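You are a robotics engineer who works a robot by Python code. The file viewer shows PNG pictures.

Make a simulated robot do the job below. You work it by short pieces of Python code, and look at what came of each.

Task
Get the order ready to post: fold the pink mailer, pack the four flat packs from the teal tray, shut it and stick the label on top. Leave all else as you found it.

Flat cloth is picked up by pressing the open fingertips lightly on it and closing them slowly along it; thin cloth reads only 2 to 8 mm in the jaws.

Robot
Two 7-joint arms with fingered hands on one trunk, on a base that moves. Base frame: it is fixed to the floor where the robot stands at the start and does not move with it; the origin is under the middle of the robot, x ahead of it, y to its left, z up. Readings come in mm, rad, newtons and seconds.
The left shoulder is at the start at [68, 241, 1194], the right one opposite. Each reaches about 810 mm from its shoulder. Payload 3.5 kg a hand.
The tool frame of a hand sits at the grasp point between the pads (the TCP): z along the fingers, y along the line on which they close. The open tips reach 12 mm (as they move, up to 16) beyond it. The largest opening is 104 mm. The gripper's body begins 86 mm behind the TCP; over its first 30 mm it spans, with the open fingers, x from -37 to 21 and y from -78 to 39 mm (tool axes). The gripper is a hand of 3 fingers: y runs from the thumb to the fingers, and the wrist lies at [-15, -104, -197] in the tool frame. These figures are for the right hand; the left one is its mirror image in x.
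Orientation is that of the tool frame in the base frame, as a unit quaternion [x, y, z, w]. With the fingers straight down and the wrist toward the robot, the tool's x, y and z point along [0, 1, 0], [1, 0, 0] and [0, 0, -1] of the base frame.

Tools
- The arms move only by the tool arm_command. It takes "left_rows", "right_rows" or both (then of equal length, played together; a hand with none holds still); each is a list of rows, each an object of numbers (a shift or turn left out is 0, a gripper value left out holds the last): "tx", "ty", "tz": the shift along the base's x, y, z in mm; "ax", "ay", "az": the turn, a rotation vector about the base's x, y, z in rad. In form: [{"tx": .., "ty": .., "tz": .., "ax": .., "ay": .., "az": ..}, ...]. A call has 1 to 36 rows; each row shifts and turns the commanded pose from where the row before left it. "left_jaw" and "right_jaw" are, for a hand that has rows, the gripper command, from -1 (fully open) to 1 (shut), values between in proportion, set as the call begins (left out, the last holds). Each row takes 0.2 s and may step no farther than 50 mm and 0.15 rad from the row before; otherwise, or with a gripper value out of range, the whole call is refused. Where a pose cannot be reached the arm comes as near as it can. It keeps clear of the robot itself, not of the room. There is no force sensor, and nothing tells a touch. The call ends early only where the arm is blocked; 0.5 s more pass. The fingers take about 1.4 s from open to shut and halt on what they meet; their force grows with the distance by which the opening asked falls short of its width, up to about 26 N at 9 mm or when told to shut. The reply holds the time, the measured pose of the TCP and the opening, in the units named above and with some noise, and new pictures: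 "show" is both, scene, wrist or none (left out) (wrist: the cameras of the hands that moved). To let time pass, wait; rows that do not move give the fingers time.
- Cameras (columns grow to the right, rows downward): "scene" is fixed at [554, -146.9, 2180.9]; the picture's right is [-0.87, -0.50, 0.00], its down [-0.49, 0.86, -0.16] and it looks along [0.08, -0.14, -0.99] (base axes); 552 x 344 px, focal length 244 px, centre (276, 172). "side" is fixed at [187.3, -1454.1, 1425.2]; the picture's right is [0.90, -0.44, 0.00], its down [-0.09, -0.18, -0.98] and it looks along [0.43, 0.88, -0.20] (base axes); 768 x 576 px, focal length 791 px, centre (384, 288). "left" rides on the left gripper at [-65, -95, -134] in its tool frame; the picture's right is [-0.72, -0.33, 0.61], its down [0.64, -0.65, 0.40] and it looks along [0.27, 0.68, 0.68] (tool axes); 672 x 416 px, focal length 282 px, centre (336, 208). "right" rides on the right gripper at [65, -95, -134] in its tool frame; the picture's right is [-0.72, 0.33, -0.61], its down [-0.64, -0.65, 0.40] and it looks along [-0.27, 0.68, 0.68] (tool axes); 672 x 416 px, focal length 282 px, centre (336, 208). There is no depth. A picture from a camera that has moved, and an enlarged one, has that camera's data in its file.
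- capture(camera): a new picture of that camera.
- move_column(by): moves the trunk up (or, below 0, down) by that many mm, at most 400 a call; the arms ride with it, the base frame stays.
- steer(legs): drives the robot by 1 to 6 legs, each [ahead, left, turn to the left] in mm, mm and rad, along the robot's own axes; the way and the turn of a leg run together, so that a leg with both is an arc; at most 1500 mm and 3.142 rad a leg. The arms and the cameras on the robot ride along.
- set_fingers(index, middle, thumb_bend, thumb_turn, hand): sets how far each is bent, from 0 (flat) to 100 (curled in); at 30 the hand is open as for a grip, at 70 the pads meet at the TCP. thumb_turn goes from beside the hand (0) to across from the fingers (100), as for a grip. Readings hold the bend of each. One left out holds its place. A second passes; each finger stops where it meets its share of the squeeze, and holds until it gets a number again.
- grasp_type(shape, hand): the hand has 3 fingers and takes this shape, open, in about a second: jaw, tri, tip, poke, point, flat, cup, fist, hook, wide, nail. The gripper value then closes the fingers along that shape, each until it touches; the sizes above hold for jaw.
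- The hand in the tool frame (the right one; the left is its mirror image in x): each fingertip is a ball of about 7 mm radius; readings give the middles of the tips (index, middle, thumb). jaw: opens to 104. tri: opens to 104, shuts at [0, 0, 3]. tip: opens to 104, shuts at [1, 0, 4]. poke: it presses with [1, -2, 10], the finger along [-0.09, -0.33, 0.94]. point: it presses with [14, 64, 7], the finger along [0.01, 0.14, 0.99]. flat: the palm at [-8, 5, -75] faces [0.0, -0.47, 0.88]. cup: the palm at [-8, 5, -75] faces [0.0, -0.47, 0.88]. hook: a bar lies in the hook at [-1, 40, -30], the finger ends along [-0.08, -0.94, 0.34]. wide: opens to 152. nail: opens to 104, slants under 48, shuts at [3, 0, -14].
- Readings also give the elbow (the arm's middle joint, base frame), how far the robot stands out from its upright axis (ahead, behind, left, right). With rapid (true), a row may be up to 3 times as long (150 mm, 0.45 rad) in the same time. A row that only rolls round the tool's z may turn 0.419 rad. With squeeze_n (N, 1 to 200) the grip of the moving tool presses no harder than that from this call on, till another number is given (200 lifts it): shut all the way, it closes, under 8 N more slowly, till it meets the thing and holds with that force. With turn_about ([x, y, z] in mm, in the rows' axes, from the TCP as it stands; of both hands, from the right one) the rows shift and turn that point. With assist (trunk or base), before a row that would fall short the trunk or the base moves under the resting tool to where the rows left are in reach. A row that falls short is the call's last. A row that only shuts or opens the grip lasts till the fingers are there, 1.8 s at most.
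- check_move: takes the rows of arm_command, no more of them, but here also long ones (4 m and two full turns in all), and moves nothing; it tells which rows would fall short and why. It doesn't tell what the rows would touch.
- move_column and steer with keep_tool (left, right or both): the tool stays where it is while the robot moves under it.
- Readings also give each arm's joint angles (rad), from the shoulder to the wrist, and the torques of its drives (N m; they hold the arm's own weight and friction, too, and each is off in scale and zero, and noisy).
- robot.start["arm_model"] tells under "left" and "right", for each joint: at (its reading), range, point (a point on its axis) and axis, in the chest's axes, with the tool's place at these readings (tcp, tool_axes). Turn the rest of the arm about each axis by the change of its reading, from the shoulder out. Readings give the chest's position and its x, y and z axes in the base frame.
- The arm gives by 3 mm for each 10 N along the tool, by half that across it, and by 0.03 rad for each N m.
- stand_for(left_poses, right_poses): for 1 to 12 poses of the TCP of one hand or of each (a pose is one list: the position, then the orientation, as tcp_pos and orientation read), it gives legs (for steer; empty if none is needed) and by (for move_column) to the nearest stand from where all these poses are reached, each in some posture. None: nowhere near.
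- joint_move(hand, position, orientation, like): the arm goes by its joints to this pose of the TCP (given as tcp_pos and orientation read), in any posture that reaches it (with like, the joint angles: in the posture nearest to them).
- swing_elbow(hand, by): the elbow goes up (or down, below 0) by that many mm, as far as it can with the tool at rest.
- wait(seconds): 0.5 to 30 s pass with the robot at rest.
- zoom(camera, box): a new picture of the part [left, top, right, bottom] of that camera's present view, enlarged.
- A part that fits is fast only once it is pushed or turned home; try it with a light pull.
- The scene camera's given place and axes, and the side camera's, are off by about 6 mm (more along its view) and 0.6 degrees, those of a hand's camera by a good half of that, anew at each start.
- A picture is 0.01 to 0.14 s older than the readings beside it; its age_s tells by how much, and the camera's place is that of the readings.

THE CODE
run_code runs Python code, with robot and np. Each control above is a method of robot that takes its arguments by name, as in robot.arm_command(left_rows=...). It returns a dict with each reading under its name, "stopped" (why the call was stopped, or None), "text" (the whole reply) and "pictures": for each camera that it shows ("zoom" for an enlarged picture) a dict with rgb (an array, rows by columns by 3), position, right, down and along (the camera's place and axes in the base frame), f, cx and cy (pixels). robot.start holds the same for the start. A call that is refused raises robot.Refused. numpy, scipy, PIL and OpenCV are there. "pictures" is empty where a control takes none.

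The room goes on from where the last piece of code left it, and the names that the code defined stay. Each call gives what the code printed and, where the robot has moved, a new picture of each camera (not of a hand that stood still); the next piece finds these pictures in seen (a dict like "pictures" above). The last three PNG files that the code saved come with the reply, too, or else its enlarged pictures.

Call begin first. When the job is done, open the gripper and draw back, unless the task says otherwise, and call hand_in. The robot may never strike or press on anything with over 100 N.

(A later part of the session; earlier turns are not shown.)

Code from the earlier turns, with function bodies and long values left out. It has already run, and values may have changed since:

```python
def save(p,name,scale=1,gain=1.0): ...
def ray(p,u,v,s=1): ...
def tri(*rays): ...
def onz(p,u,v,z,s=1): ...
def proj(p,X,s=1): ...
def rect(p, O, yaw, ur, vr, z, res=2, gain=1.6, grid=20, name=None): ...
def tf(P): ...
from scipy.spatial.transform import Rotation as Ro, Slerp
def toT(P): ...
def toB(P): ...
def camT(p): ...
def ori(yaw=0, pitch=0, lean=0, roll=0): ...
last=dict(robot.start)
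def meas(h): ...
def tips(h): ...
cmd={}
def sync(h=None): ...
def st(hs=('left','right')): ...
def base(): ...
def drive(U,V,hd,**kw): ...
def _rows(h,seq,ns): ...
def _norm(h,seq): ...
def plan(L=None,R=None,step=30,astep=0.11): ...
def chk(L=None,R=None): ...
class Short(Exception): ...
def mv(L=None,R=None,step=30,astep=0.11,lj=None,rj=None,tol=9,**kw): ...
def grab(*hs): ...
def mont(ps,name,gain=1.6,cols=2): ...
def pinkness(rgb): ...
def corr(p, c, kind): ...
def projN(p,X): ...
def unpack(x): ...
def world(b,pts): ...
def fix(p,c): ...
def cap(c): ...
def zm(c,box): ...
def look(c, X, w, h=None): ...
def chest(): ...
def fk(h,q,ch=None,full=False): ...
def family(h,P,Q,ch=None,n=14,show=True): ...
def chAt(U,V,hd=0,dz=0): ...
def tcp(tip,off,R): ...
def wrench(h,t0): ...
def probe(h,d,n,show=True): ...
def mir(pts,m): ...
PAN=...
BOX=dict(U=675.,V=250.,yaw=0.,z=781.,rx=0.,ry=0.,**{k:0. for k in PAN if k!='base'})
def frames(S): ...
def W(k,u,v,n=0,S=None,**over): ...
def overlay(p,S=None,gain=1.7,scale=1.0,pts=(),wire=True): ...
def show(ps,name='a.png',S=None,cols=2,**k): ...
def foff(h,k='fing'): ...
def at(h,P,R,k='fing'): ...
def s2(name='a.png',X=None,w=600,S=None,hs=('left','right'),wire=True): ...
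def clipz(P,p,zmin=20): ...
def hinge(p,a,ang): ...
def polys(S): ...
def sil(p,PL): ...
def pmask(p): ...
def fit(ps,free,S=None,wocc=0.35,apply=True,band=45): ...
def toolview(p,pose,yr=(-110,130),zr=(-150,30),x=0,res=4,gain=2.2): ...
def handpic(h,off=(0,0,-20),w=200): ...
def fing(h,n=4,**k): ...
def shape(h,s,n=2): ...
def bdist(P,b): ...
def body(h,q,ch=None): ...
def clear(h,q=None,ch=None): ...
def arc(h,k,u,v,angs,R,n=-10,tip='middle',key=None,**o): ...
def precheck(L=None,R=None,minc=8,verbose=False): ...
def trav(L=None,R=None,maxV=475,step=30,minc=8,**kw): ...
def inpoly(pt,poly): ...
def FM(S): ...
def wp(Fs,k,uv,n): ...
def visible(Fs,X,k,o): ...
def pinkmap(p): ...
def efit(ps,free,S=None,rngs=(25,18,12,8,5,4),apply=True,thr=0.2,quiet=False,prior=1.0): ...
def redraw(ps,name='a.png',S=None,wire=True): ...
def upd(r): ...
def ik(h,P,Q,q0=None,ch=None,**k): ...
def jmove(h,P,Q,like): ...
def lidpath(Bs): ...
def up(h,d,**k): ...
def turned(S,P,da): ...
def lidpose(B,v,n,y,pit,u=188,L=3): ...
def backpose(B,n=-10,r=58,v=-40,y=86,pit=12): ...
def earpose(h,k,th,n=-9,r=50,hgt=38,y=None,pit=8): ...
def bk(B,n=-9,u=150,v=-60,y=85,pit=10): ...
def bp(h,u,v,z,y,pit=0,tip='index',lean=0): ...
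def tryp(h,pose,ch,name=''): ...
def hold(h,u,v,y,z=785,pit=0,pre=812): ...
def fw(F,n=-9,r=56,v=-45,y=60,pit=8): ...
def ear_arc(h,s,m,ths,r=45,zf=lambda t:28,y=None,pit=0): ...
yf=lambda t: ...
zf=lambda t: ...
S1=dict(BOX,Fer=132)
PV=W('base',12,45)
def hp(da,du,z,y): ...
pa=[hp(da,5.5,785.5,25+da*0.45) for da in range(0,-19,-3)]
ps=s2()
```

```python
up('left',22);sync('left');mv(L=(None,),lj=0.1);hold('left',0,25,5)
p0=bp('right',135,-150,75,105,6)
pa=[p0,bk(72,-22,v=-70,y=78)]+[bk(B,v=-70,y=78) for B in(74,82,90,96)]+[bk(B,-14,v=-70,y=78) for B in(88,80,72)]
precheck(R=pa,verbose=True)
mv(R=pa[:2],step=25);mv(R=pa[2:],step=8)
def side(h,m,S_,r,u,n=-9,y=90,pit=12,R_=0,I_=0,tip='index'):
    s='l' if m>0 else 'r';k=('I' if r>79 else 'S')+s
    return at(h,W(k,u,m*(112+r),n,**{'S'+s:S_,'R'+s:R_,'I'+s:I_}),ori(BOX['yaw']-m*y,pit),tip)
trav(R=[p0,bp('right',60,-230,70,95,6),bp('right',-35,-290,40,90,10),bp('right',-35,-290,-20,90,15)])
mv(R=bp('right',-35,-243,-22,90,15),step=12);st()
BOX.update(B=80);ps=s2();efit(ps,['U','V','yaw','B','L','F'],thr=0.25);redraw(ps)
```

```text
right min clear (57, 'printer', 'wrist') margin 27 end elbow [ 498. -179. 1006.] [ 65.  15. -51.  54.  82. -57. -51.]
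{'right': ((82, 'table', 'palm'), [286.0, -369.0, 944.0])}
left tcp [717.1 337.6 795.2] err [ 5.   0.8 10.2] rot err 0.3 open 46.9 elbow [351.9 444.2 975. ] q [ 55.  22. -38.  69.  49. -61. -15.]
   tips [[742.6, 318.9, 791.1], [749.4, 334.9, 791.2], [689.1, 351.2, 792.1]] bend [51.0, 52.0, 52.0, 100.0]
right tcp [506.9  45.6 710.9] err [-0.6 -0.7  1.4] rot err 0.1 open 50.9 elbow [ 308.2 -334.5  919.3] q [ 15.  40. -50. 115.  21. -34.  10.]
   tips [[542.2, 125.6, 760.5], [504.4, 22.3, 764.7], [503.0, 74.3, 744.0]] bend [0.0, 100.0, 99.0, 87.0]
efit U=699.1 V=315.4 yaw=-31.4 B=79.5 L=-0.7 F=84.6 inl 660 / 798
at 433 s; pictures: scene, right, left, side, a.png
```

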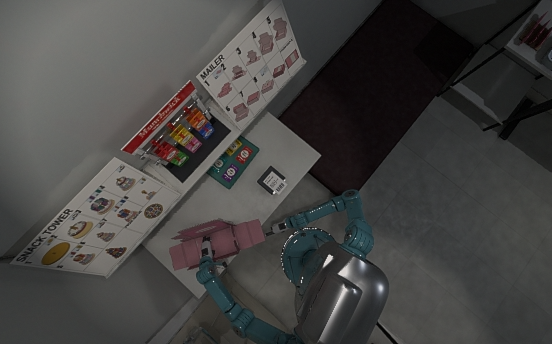

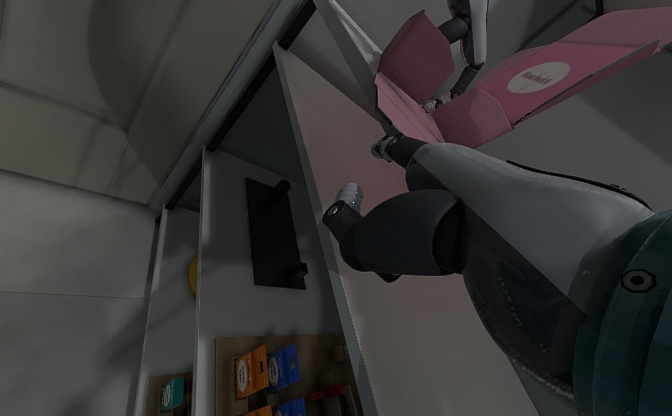

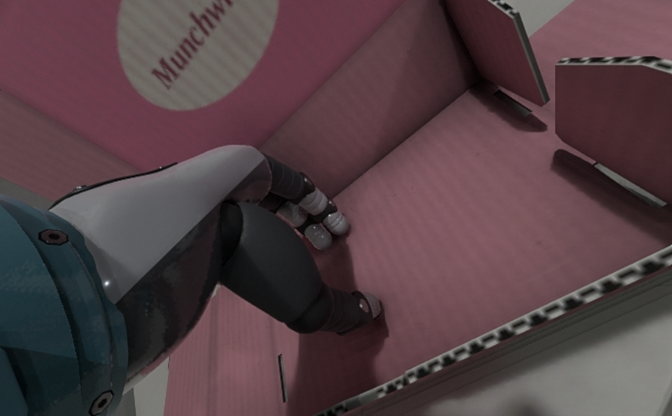

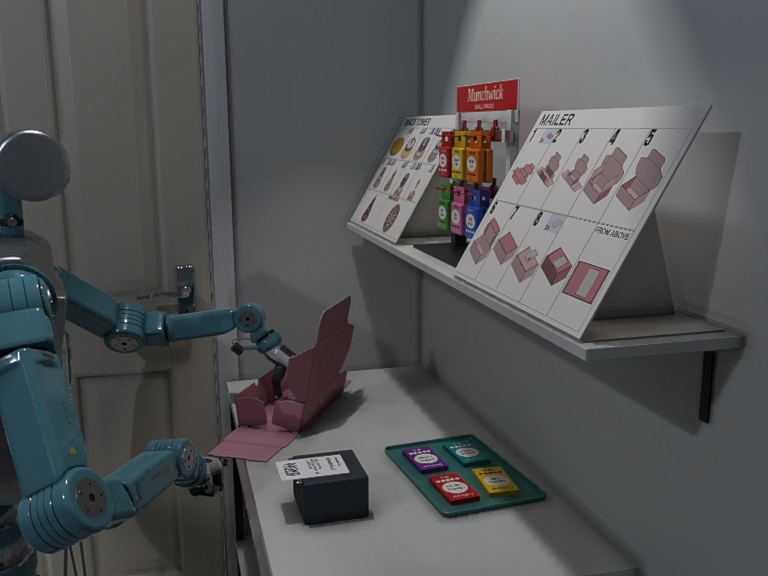

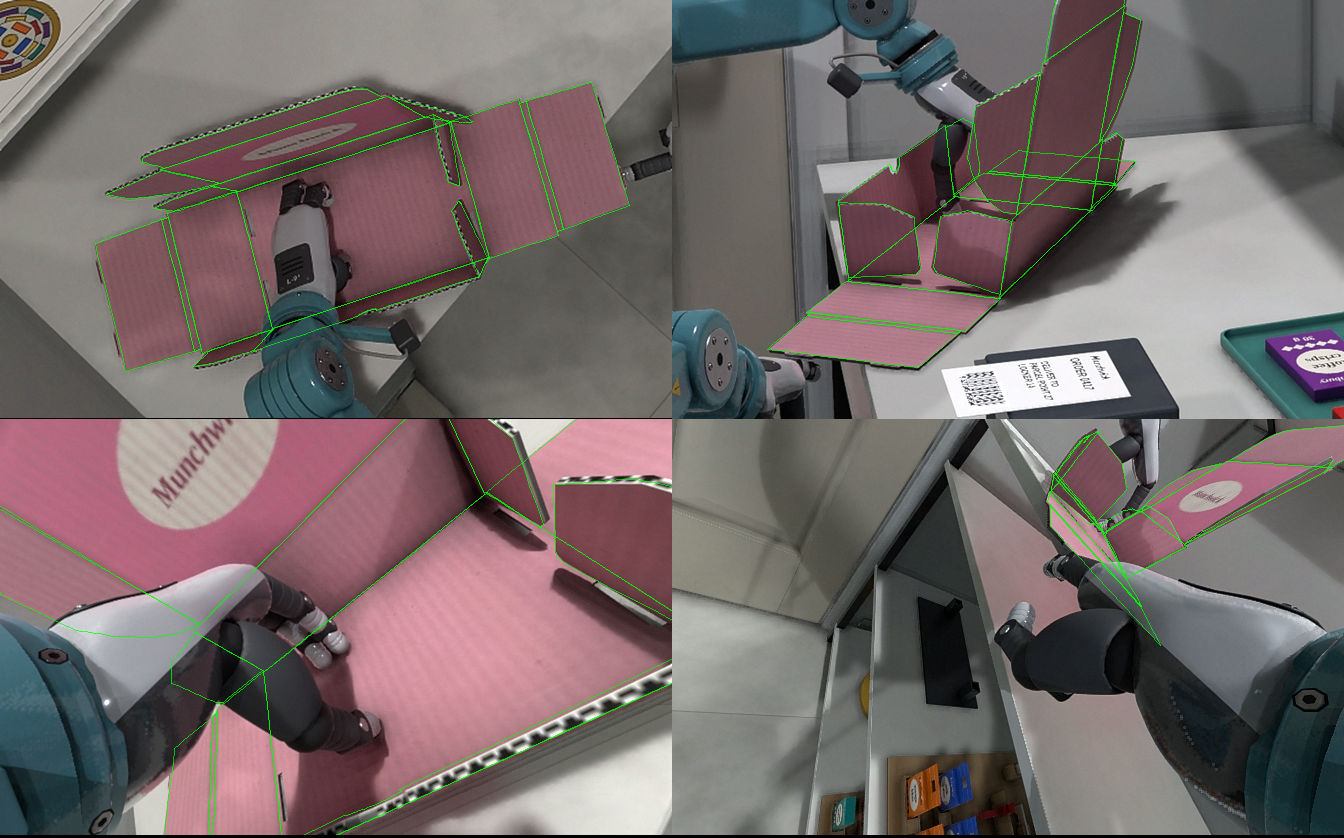

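```python
pa=[side('right',-1,S_,np.interp(S_,[0,30,90],[128,118,112]),np.interp(S_,[10,45],[-35,-8]),pit=np.interp(S_,[0,60,90],[15,15,8])) for S_ in range(0,61,6)]
pb=[side('right',-1,S_,np.interp(S_,[0,30,90],[128,118,112]),-8,pit=np.interp(S_,[0,60,90],[15,15,8])) for S_ in range(66,91,6)]
precheck(R=pa+pb,verbose=True)
mv(R=pa,step=10)
BOX.update(Sr=58,Rr=2,Ir=2);ps=s2();efit(ps,['U','V','yaw','B','Sr','Rr','Ir','Wr'],thr=0.25);redraw(ps,'b.png')
mv(R=pb,step=8);st(['right'])
BOX.update(Sr=86);ps=s2();efit(ps,['U','V','yaw','B','Sr','Rr','Ir','Wr'],thr=0.25);redraw(ps)
```

```text
right min clear (61, 'table', 'palm') margin 20 end elbow [ 437. -232.  941.] [ 46.  23. -51. 113.  36. -70.  13.]
efit U=699.0 V=315.5 yaw=-31.2 B=79.1 Sr=56.4 Rr=30.7(+-9) Ir=-12.3(+-9) Wr=33.0 inl 475 / 684
right tcp [590.6 128.8 855.4] err [-0.6 -2.9  1. ] rot err 0.2 open 51.7 elbow [ 438.1 -235.4  942.1] q [ 46.  24. -52. 113.  37. -69.  14.]
   tips [[627.7, 214.0, 894.9], [591.7, 111.2, 911.4], [588.6, 160.7, 885.5]] bend [0.0, 100.0, 99.0, 87.0]
efit U=698.8 V=314.8 yaw=-31.2 B=77.3 Sr=88.5 Rr=35.7(+-7) Ir=-32.0(+-8) Wr=32.1 inl 490 / 700
at 441 s; pictures: scene, right, side, b.png, a.png
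```

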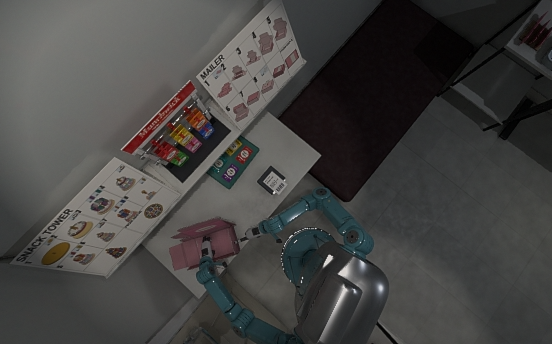

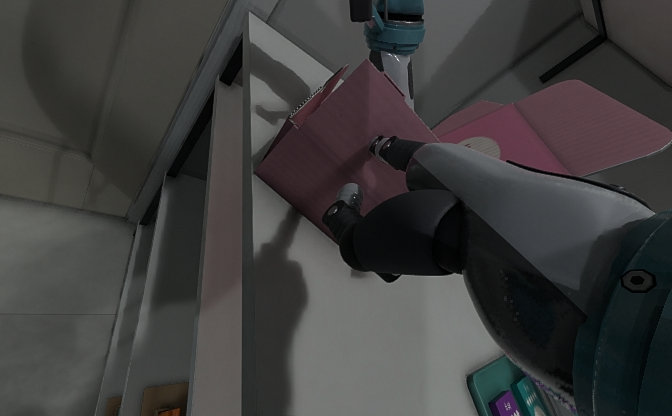

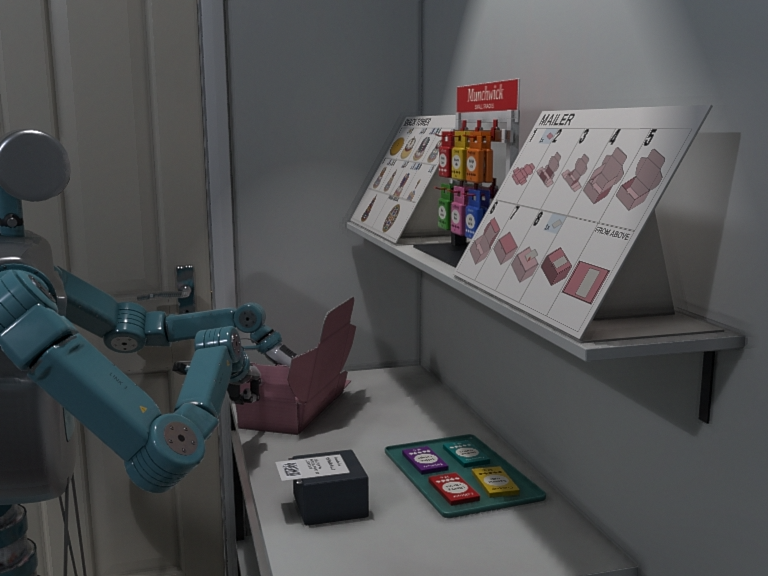

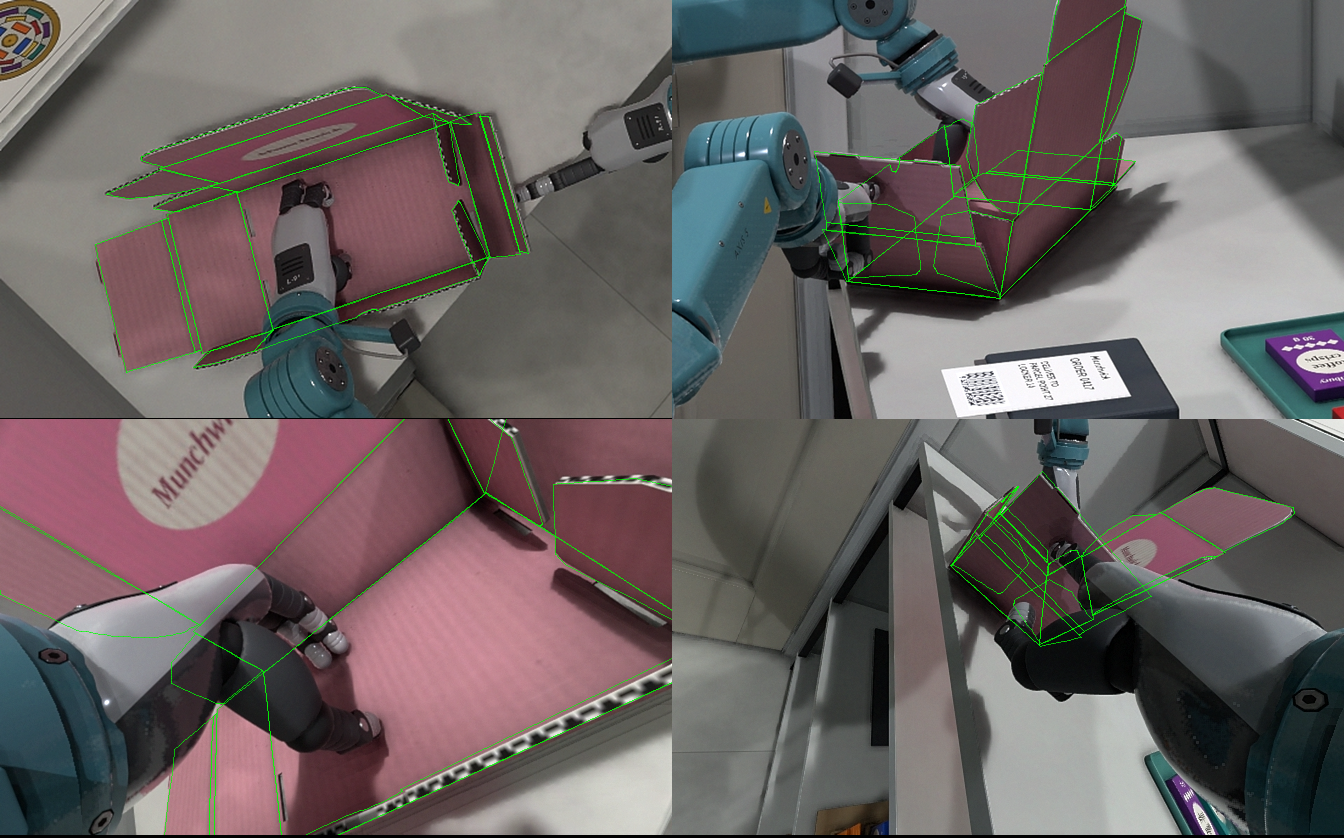

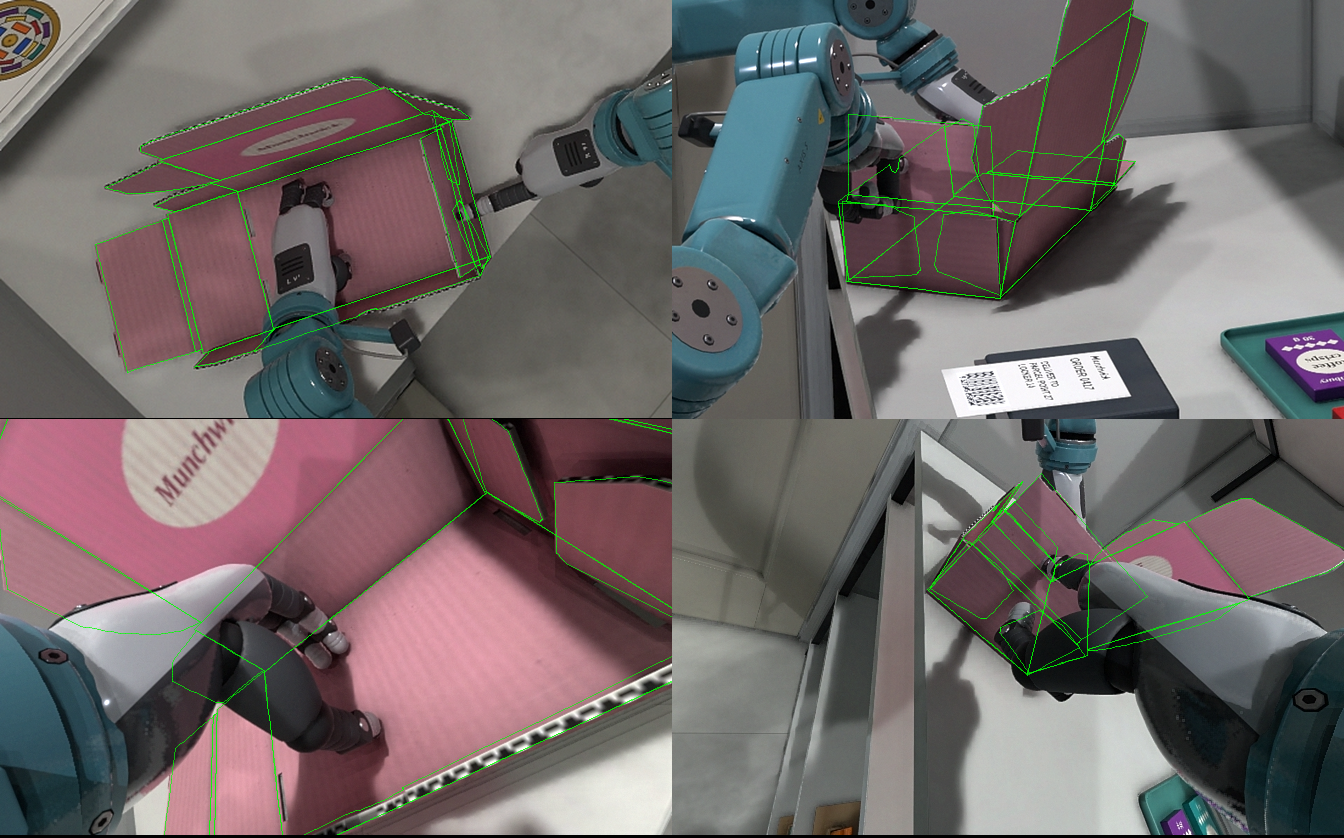

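```python
def frames(S):
    M=np.eye(4);M[:3,:3]=Ro.from_euler('xyz',[S['rx'],S['ry'],S['yaw']],degrees=True).as_matrix();M[:3,3]=[S['U'],S['V'],S['z']];Fm={'base':M}
    for k,(par,p,a,_) in PAN.items():
        if par: Fm[k]=Fm[par]@hinge(p,a,S[k]+(S.get('Q'+k[1],0)/2 if k[0] in 'RI' else 0))
    return Fm
BOX.update(Rr=0,Ir=0,Qr=20,Ql=0,Sr=85);efit(ps,['Sr','Qr'],thr=0.25)
def roll(h,m,Q,d=44,u=-5,n=-9,pit=0,y=90,S_=90,tip='index'):
    s='l' if m>0 else 'r'
    return at(h,W('I'+s,u,m*(190.5+d),n,**{'S'+s:S_,'Q'+s:Q}),ori(BOX['yaw']-m*y,pit),tip)
pa=[roll('right',-1,Q,d=np.interp(Q,[0,90],[36,50]),pit=np.interp(Q,[0,90],[8,-8])) for Q in range(10,111,10)]
precheck(R=pa,verbose=True)
mv(R=pa[:5],step=7);st(['right'])
BOX.update(Qr=55,Sr=90);ps=s2();efit(ps,['U','V','yaw','B','F','Sr','Qr'],thr=0.25);redraw(ps,'b.png')
mv(R=pa[5:],step=7);st(['right'])
BOX.update(Qr=110);ps=s2();efit(ps,['U','V','yaw','B','F','Sr','Qr'],thr=0.25);redraw(ps)
```

```text
efit Sr=80.7 Qr=22.7 inl 483 / 684
right min clear (122, 'table', 'palm') margin 31 end elbow [ 481. -141.  981.] [ 60.   8. -57.  86.  42. -79.  10.]
right tcp [612.  157.3 871. ] err [-0.6 -0.9  1.9] rot err 0.4 open 58.2 elbow [ 475.1 -179.2  969.9] q [ 57.  15. -54. 100.  41. -79.  13.]
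   tips [[653.8, 253.3, 904.6], [617.5, 147.3, 928.6], [611.9, 192.9, 896.7]] bend [0.0, 100.0, 99.0, 87.0]
efit U=699.1 V=315.1 yaw=-31.3 B=77.7 F=83.6 Sr=92.3 Qr=44.9 inl 540 / 717
right tcp [627.  176.8 837.5] err [ 2.7 -0.7  2. ] rot err 0.7 open 46.9 elbow [ 481.6 -141.1  981.1] q [ 60.   8. -56.  86.  41. -79.  10.]
   tips [[660.1, 267.6, 848.0], [636.1, 172.4, 895.4], [628.9, 214.8, 859.5]] bend [3.0, 100.0, 99.0, 87.0]
efit U=699.0 V=314.2 yaw=-31.2 B=78.6 F=83.7 Sr=91.6 Qr=97.3 inl 477 / 677
at 446 s; pictures: scene, right, side, b.png, a.png
```

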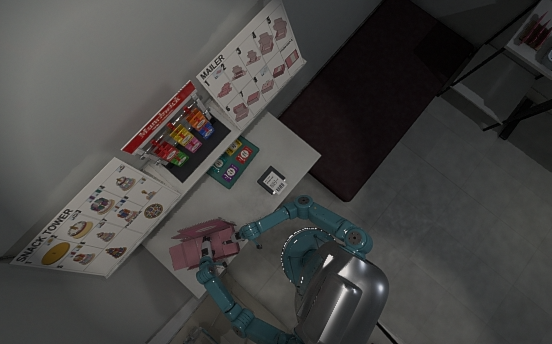

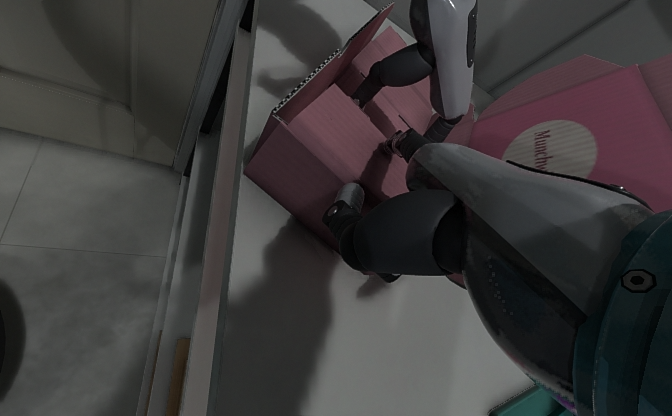

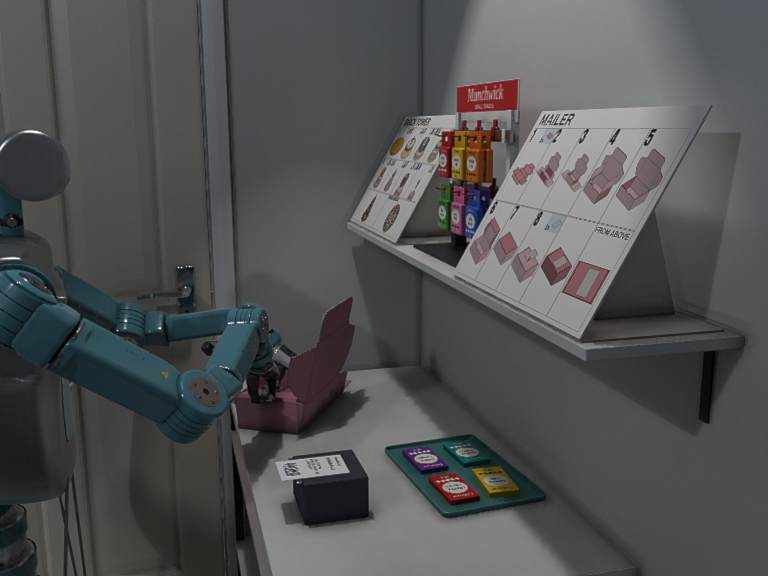

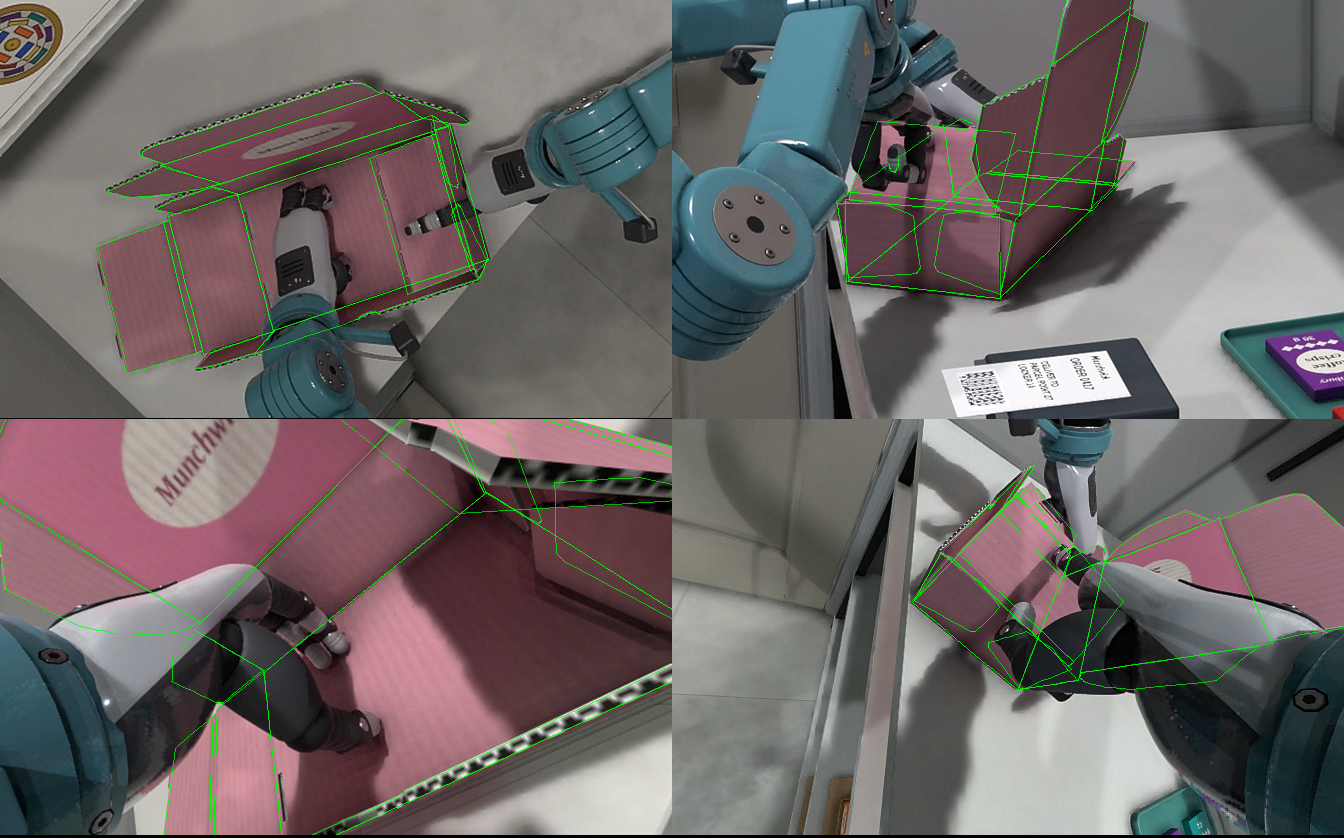

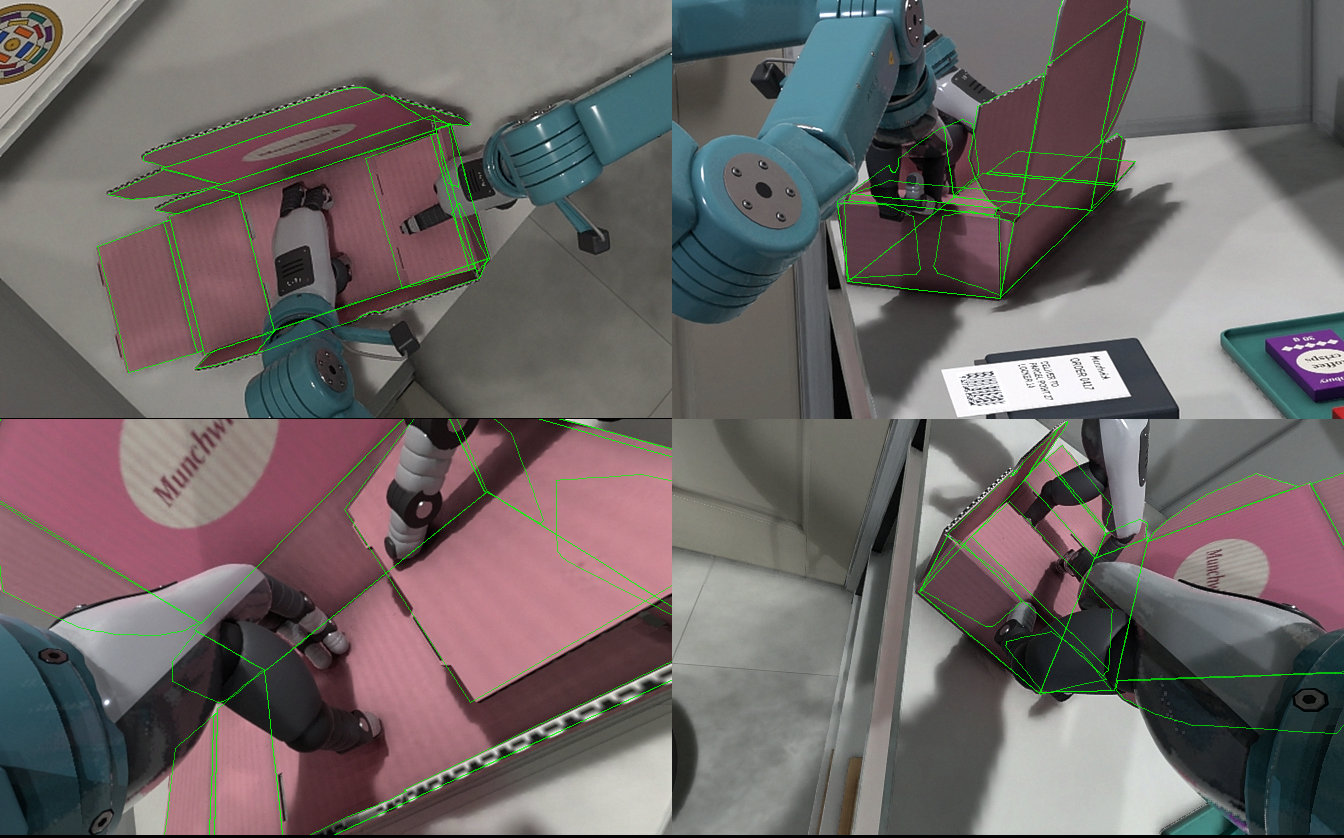

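```python
mv(R=[roll('right',-1,Q,d=46,n=-12,pit=np.interp(Q,[0,90],[8,-8])) for Q in(90,70,50,30)]+[bp('right',-5,v,z,90,8) for v,z in((-130,122),(-160,115),(-195,110))],step=12)
mv(R=bp('right',-5,-215,130,90,10))
shape('right','jaw');mv(R=(None,),rj=-0.15);mv(R=(None,))
BOX.update(Sr=52,Qr=45);ps=s2();fit(ps,['Sr','Qr']);efit(ps,['U','V','yaw','B','F','Sr','Qr','Fer','Ber'],thr=0.25);redraw(ps);st()
```

```text
fit {'Sr': 38.5, 'Qr': 63.0}
efit U=699.0 V=315.1 yaw=-31.3 B=78.4 F=84.6 Sr=40.3 Qr=54.8 Fer=100.2 Ber=91.0 inl 501 / 775
left tcp [717.1 337.6 795.2] err [ 5.   0.8 10.2] rot err 0.5 open 46.8 elbow [351.9 444.2 975. ] q [ 55.  22. -38.  69.  49. -61. -15.]
   tips [[742.7, 318.9, 791.1], [749.4, 335.0, 791.3], [689.1, 351.2, 792.1]] bend [52.0, 52.0, 52.0, 100.0]
right tcp [547.3  50.6 870.8] err [-0.1  0.5 -0.6] rot err 0.1 open 59.1 elbow [ 397.2 -321.7  954.2] q [ 36.  41. -44. 132.  41. -68.  15.]
   tips [[562.1, 86.0, 873.3], [575.6, 76.4, 873.2], [528.3, 19.5, 861.8]] bend [47.0, 47.0, 48.0, 100.0]
at 454 s; pictures: scene, right, side, a.png
```

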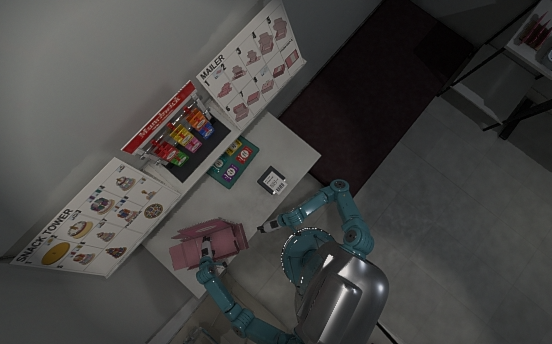

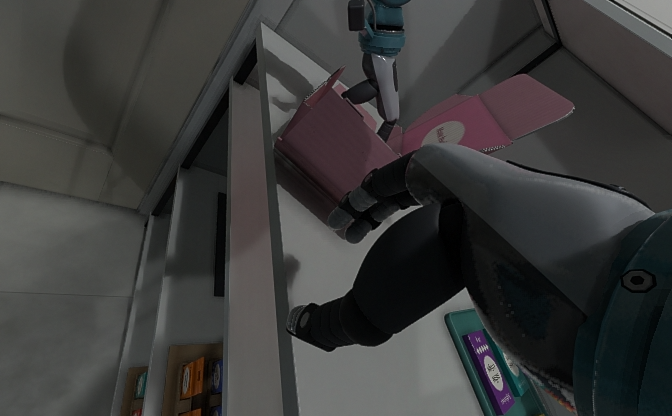

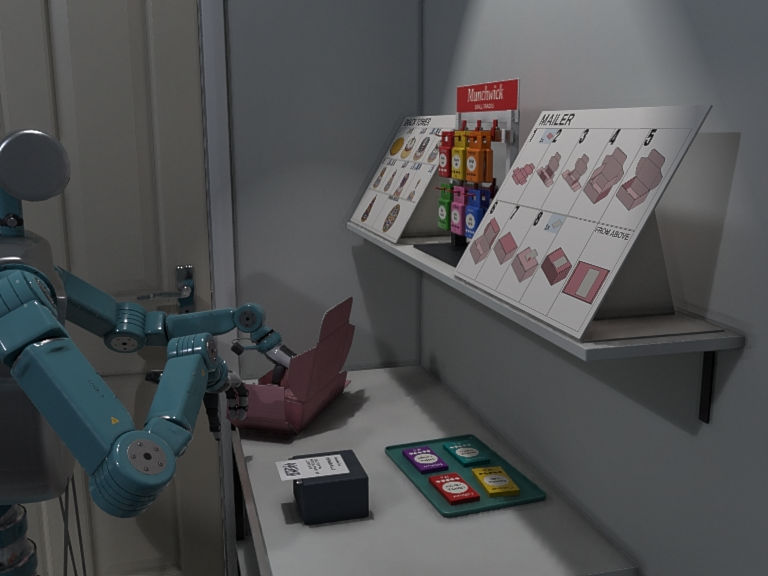

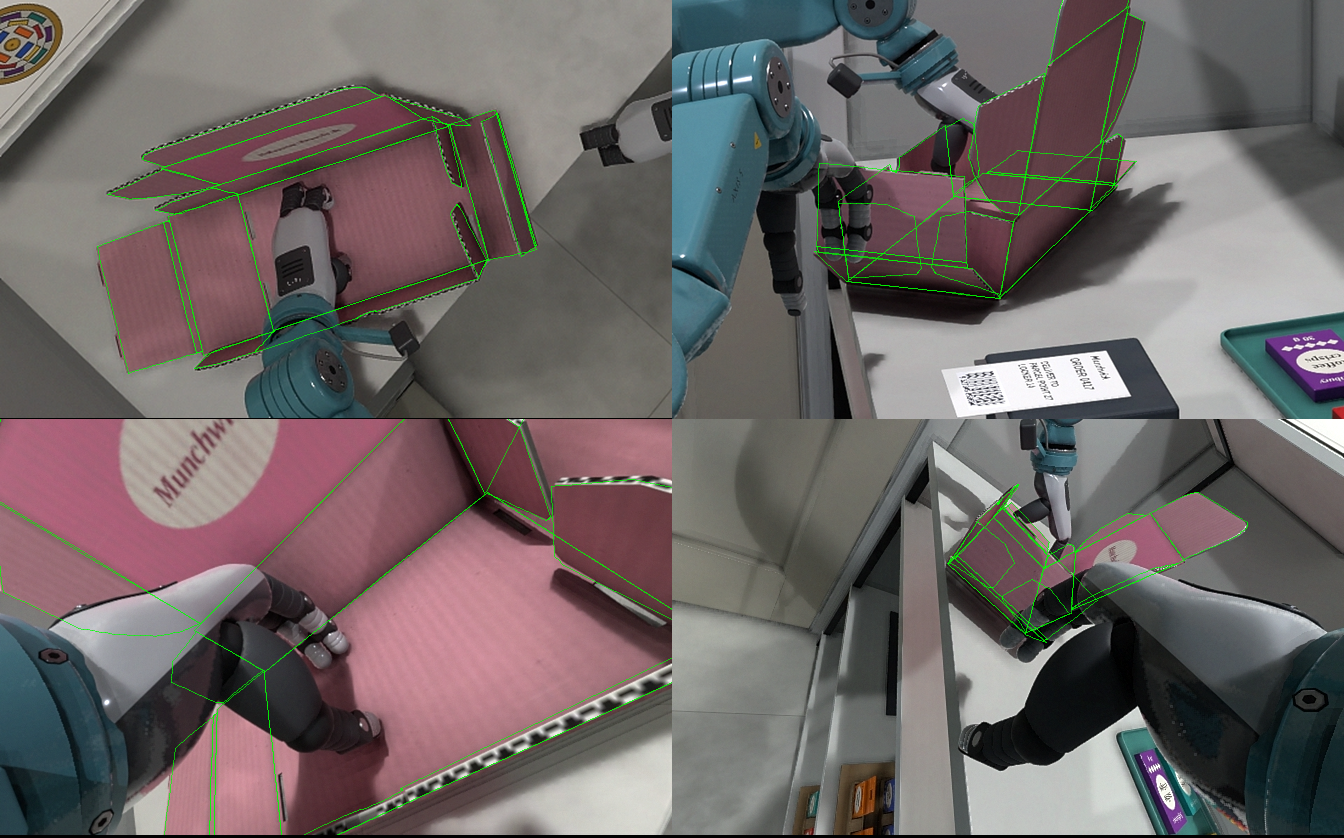

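```python
def rl(Q,S_=90,d=47,n=-9,pit=22,m=-1,h='right',y=90): return roll(h,m,Q,d=d,u=0,n=n,pit=pit,S_=S_,tip='fing',y=y)
pa=[rl(55,40,n=-25)]+[rl(Q,S_) for S_,Q in((40,55),(50,60),(60,62),(70,65),(80,68),(88,72),(90,82),(90,92),(90,102))]
precheck(R=pa,verbose=True)
mv(R=pa[:1],step=20);mv(R=pa[1:],step=8);st(['right'])
def loc(P,S=None): return (np.linalg.inv(frames(S or BOX)['base'])@np.c_[np.atleast_2d(P),np.ones(len(np.atleast_2d(P)))].T).T[:,:3]
print(loc(tips('right')))
BOX.update(Qr=100,Sr=90);ps=s2();efit(ps,['U','V','yaw','B','F','Sr','Qr'],thr=0.25);redraw(ps)
```

```text
right min clear (116, 'printer', 'fore') margin 15 end elbow [ 439. -158.  933.] [ 47.   9. -52.  91.  29. -48.   8.]
right tcp [647.2 235.3 848. ] err [-0.2  0.1  2.1] rot err 0.4 open 60.0 elbow [ 436.8 -157.   934. ] q [ 47.  10. -52.  91.  29. -48.   7.]
   tips [[661.3, 269.5, 858.3], [676.5, 260.0, 859.6], [629.6, 206.5, 831.6]] bend [47.0, 46.0, 48.0, 100.0]
[[  -8.6  -58.5   77.3]
 [   9.4  -58.8   78.6]
 [  -2.9 -128.8   50.6]]
efit U=699.0 V=314.4 yaw=-31.1 B=78.6 F=84.1 Sr=83.7 Qr=104.9 inl 458 / 652
at 460 s; pictures: scene, right, side, a.png
```

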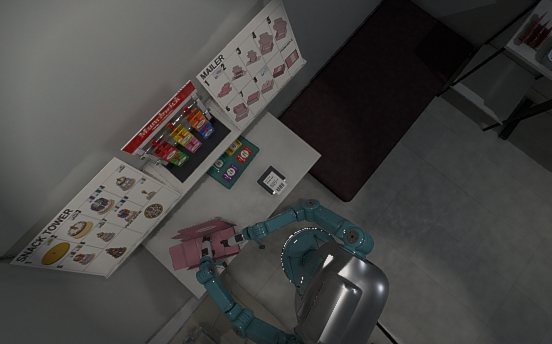

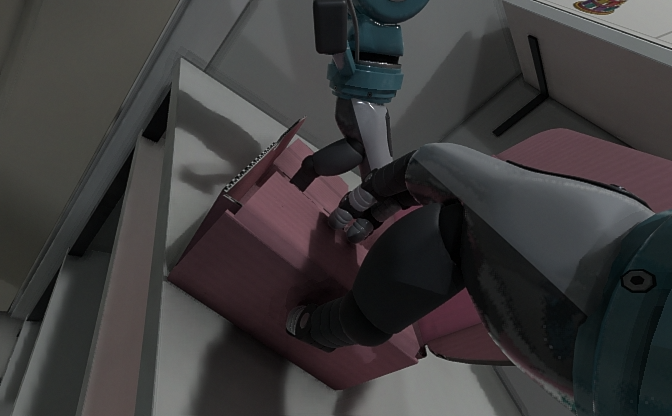

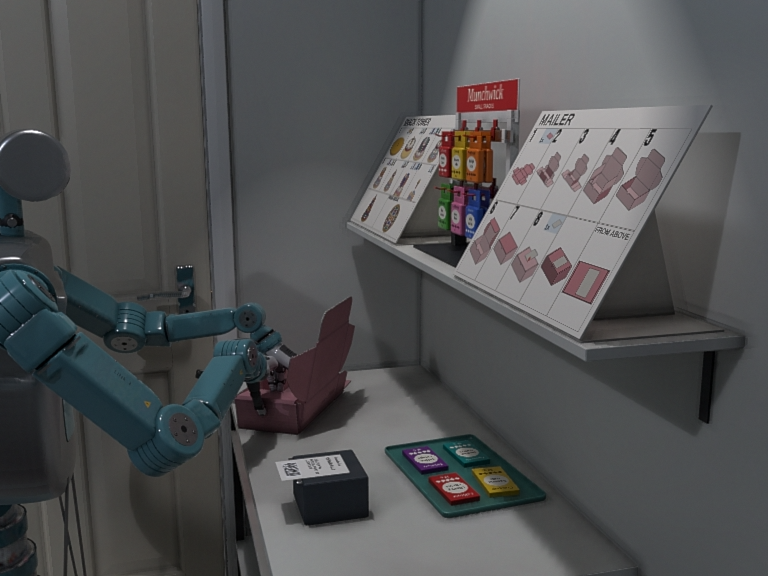

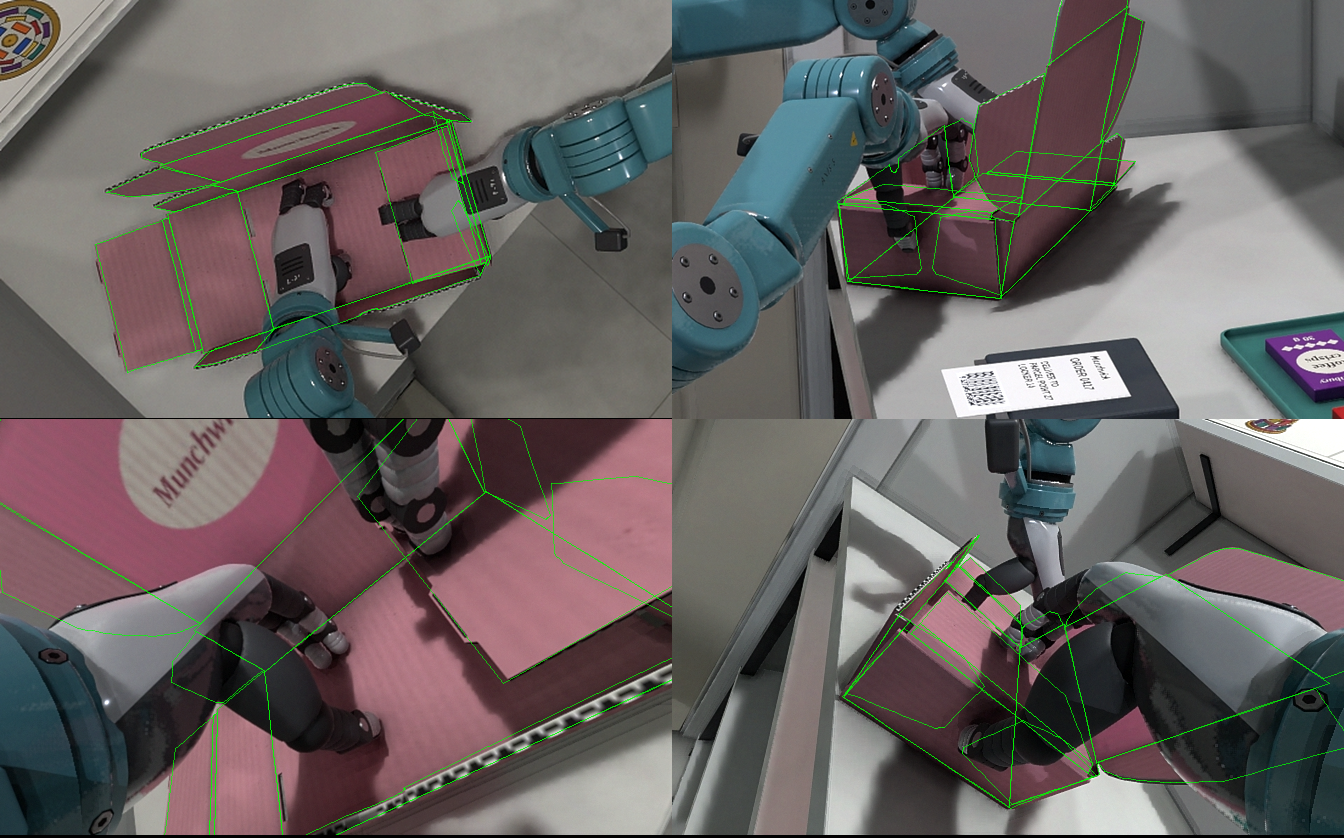

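```python
def pinchroll(h,m,Q,zt,d=48,vt=120.5,u=0):
    s='l' if m>0 else 'r'
    F=loc(W('I'+s,u,m*(190.5+d),-9,**{'S'+s:90,'Q'+s:Q}))[0];T=np.array([u,m*vt,zt])
    dv=abs(F[1]-T[1]);dz=F[2]-T[2];w=np.hypot(dv,dz)-15;pit=np.degrees(np.arctan2(dz,dv))
    R=ori(BOX['yaw']-m*90,pit);M=(F+T)/2
    return (W('base',*M)-R@[0,0,3],R),float(np.clip(1-w/52,-1,1)),w,pit
for Q,zt in((108,46),(120,43),(131,39),(141,35),(150,31)):
    pose,j,w,pit=pinchroll('right',-1,Q,zt)
    mv(R=pose,rj=j,step=4,astep=0.05,tol=12);print(Q,round(w),round(pit),last['right_opening'],loc(tips('right'))[:,1:].round().tolist(),meas('right')[0]-cmd['right'][0])
BOX.update(Qr=148,Sr=90);ps=s2();efit(ps,['U','V','yaw','B','F','Sr','Qr'],thr=0.25);redraw(ps)
save(look('left',W('base',0,-100,20),200),'b.png',1.5,3)
```

```text
108 51 21 56.2 [[-58.0, 71.0], [-55.0, 72.0], [-123.0, 47.0]] [-0.9 -0.9  1.9]
120 47 15 52.8 [[-56.0, 66.0], [-53.0, 67.0], [-119.0, 49.0]] [ 1.9 -0.   6.8]
131 43 11 51.5 [[-56.0, 60.0], [-53.0, 61.0], [-120.0, 47.0]] [1.8 1.1 9.2]
time_s: 463.7
left_tcp_pos: [769.3, 192.0, 794.4]
left_orientation: [0.896, 0.443, 0.004, 0.001]
left_opening: 46.4
left_shape: jaw
left_bend: [51.0, 52.0, 52.0, 100.0]
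left_fingertips: [[-5.5, 31.2, 4.2], [11.9, 30.1, 4.1], [-0.2, -31.1, 3.0]]
left_joint angles: [0.956, 0.386, -0.663, 1.196, 0.86, -1.07, -0.257]
left_joint torques: [5.55, 2.17, 0.66, -0.11, -0.4, -1.0, -0.16]
left_elbow: [431.5, 367.4, 975.0]
right_tcp_pos: [685.1, 103.6, 836.9]
right_orientation: [0.358, 0.929, 0.086, 0.036]
right_opening: 51.1
right_shape: jaw
right_bend: [49.0, 47.0, 51.0, 100.0]
right_fingertips: [[6.0, 35.3, 4.4], [-11.6, 36.7, 2.3], [-0.2, -29.0, 2.9]]
right_joint angles: [0.942, 0.093, -0.939, 1.447, 0.588, -1.018, 0.113]
right_joint torques: [2.28, 2.41, -1.91, -2.88, 0.16, -3.45, -0.2]
right_elbow: [424.0, -218.0, 955.1]
right joints allow a turn about the tool's z of: [1.222, -1.222]
trunk travel left (down, up): [-257.0, 497.0]
robot x, y, heading: [129.0, 32.7, -0.021]
stands out: [700.0, 240.0, 413.0, 316.0]
chest position: [184.5, 33.1, 1163.5]
chest axes: [[0.9866, -0.0204, -0.1616], [0.0208, 0.9998, 0.0004], [0.1616, -0.0038, 0.9869]]
left tcp [717.4 337.8 794.4] err [5.2 0.9 9.4] rot err 0.5 open 46.4 elbow [351.9 444.2 975. ] q [ 55.  22. -38.  69.  49. -61. -15.]
   tips [[743.0, 319.1, 790.3], [749.6, 335.2, 790.5], [689.4, 351.3, 791.2]] bend [51.0, 52.0, 52.0, 100.0]
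right tcp [651.9 234.7 836.9] err [ 2.   1.7 14.2] rot err 2.5 open 51.1 elbow [ 458.3 -131.5  955.1] q [ 54.   5. -54.  83.  34. -58.   6.]
   tips [[665.0, 268.2, 839.1], [680.6, 260.0, 841.5], [637.7, 210.6, 828.7]] bend [49.0, 47.0, 51.0, 100.0]
Traceback (most recent call last):
  File "code77", line 9, in <module>
    mv(R=pose,rj=j,step=4,astep=0.05,tol=12);print(Q,round(w),round(pit),last['right_opening'],loc(tips('right'))[:,1:].round().tolist(),meas('right')[0]-cmd['right'][0])
    ~~^^^^^^^^^^^^^^^^^^^^^^^^^^^^^^^^^^^^^^
  File "code9", line 45, in mv
    raise Short(str(bad))
Short: ['right']
at 464 s; pictures: scene, right, side
```

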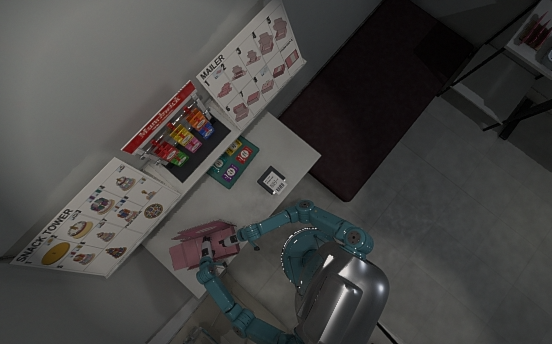

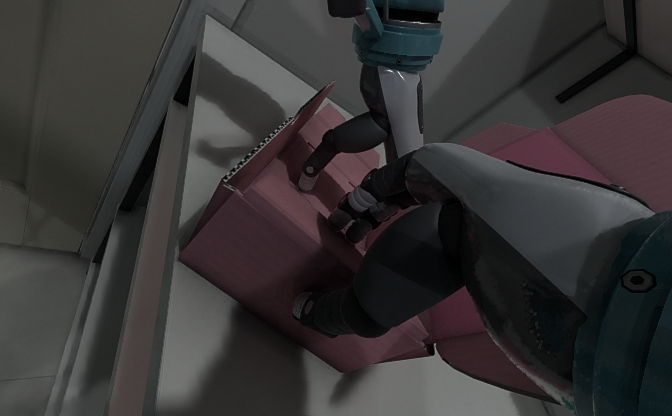

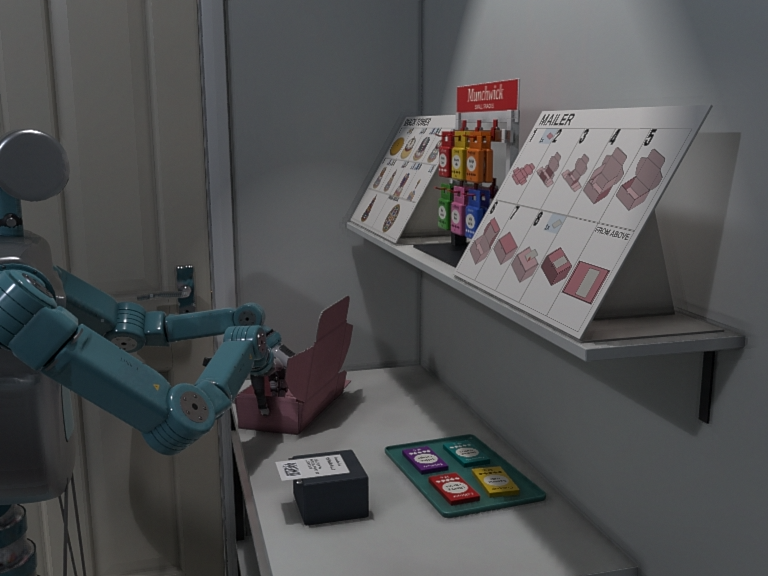

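```python
import inspect
print(st())
print(BOX)
ps=s2('a')
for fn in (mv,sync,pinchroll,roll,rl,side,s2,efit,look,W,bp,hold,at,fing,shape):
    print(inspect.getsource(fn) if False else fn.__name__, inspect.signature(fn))
```

```text
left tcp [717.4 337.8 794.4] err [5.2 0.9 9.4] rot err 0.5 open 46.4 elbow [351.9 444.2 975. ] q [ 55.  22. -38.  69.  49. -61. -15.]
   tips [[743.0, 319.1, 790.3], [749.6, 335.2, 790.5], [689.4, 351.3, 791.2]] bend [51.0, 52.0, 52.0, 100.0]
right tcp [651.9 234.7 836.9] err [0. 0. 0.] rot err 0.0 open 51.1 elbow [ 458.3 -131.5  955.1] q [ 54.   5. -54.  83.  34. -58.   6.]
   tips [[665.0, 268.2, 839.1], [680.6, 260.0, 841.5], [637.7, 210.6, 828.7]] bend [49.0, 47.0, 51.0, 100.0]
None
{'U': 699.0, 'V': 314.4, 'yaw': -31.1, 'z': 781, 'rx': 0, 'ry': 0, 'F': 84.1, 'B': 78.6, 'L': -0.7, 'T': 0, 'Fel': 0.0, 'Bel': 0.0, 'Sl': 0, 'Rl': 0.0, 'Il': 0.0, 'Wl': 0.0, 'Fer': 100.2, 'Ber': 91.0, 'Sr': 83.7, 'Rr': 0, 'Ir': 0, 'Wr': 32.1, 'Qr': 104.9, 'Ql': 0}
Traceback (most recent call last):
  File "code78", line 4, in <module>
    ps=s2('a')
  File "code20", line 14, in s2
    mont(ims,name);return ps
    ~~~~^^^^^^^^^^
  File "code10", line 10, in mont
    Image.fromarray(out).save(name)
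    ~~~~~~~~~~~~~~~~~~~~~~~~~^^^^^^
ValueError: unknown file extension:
at 464 s; pictures: 676_zoom.png, 677_zoom.png
```

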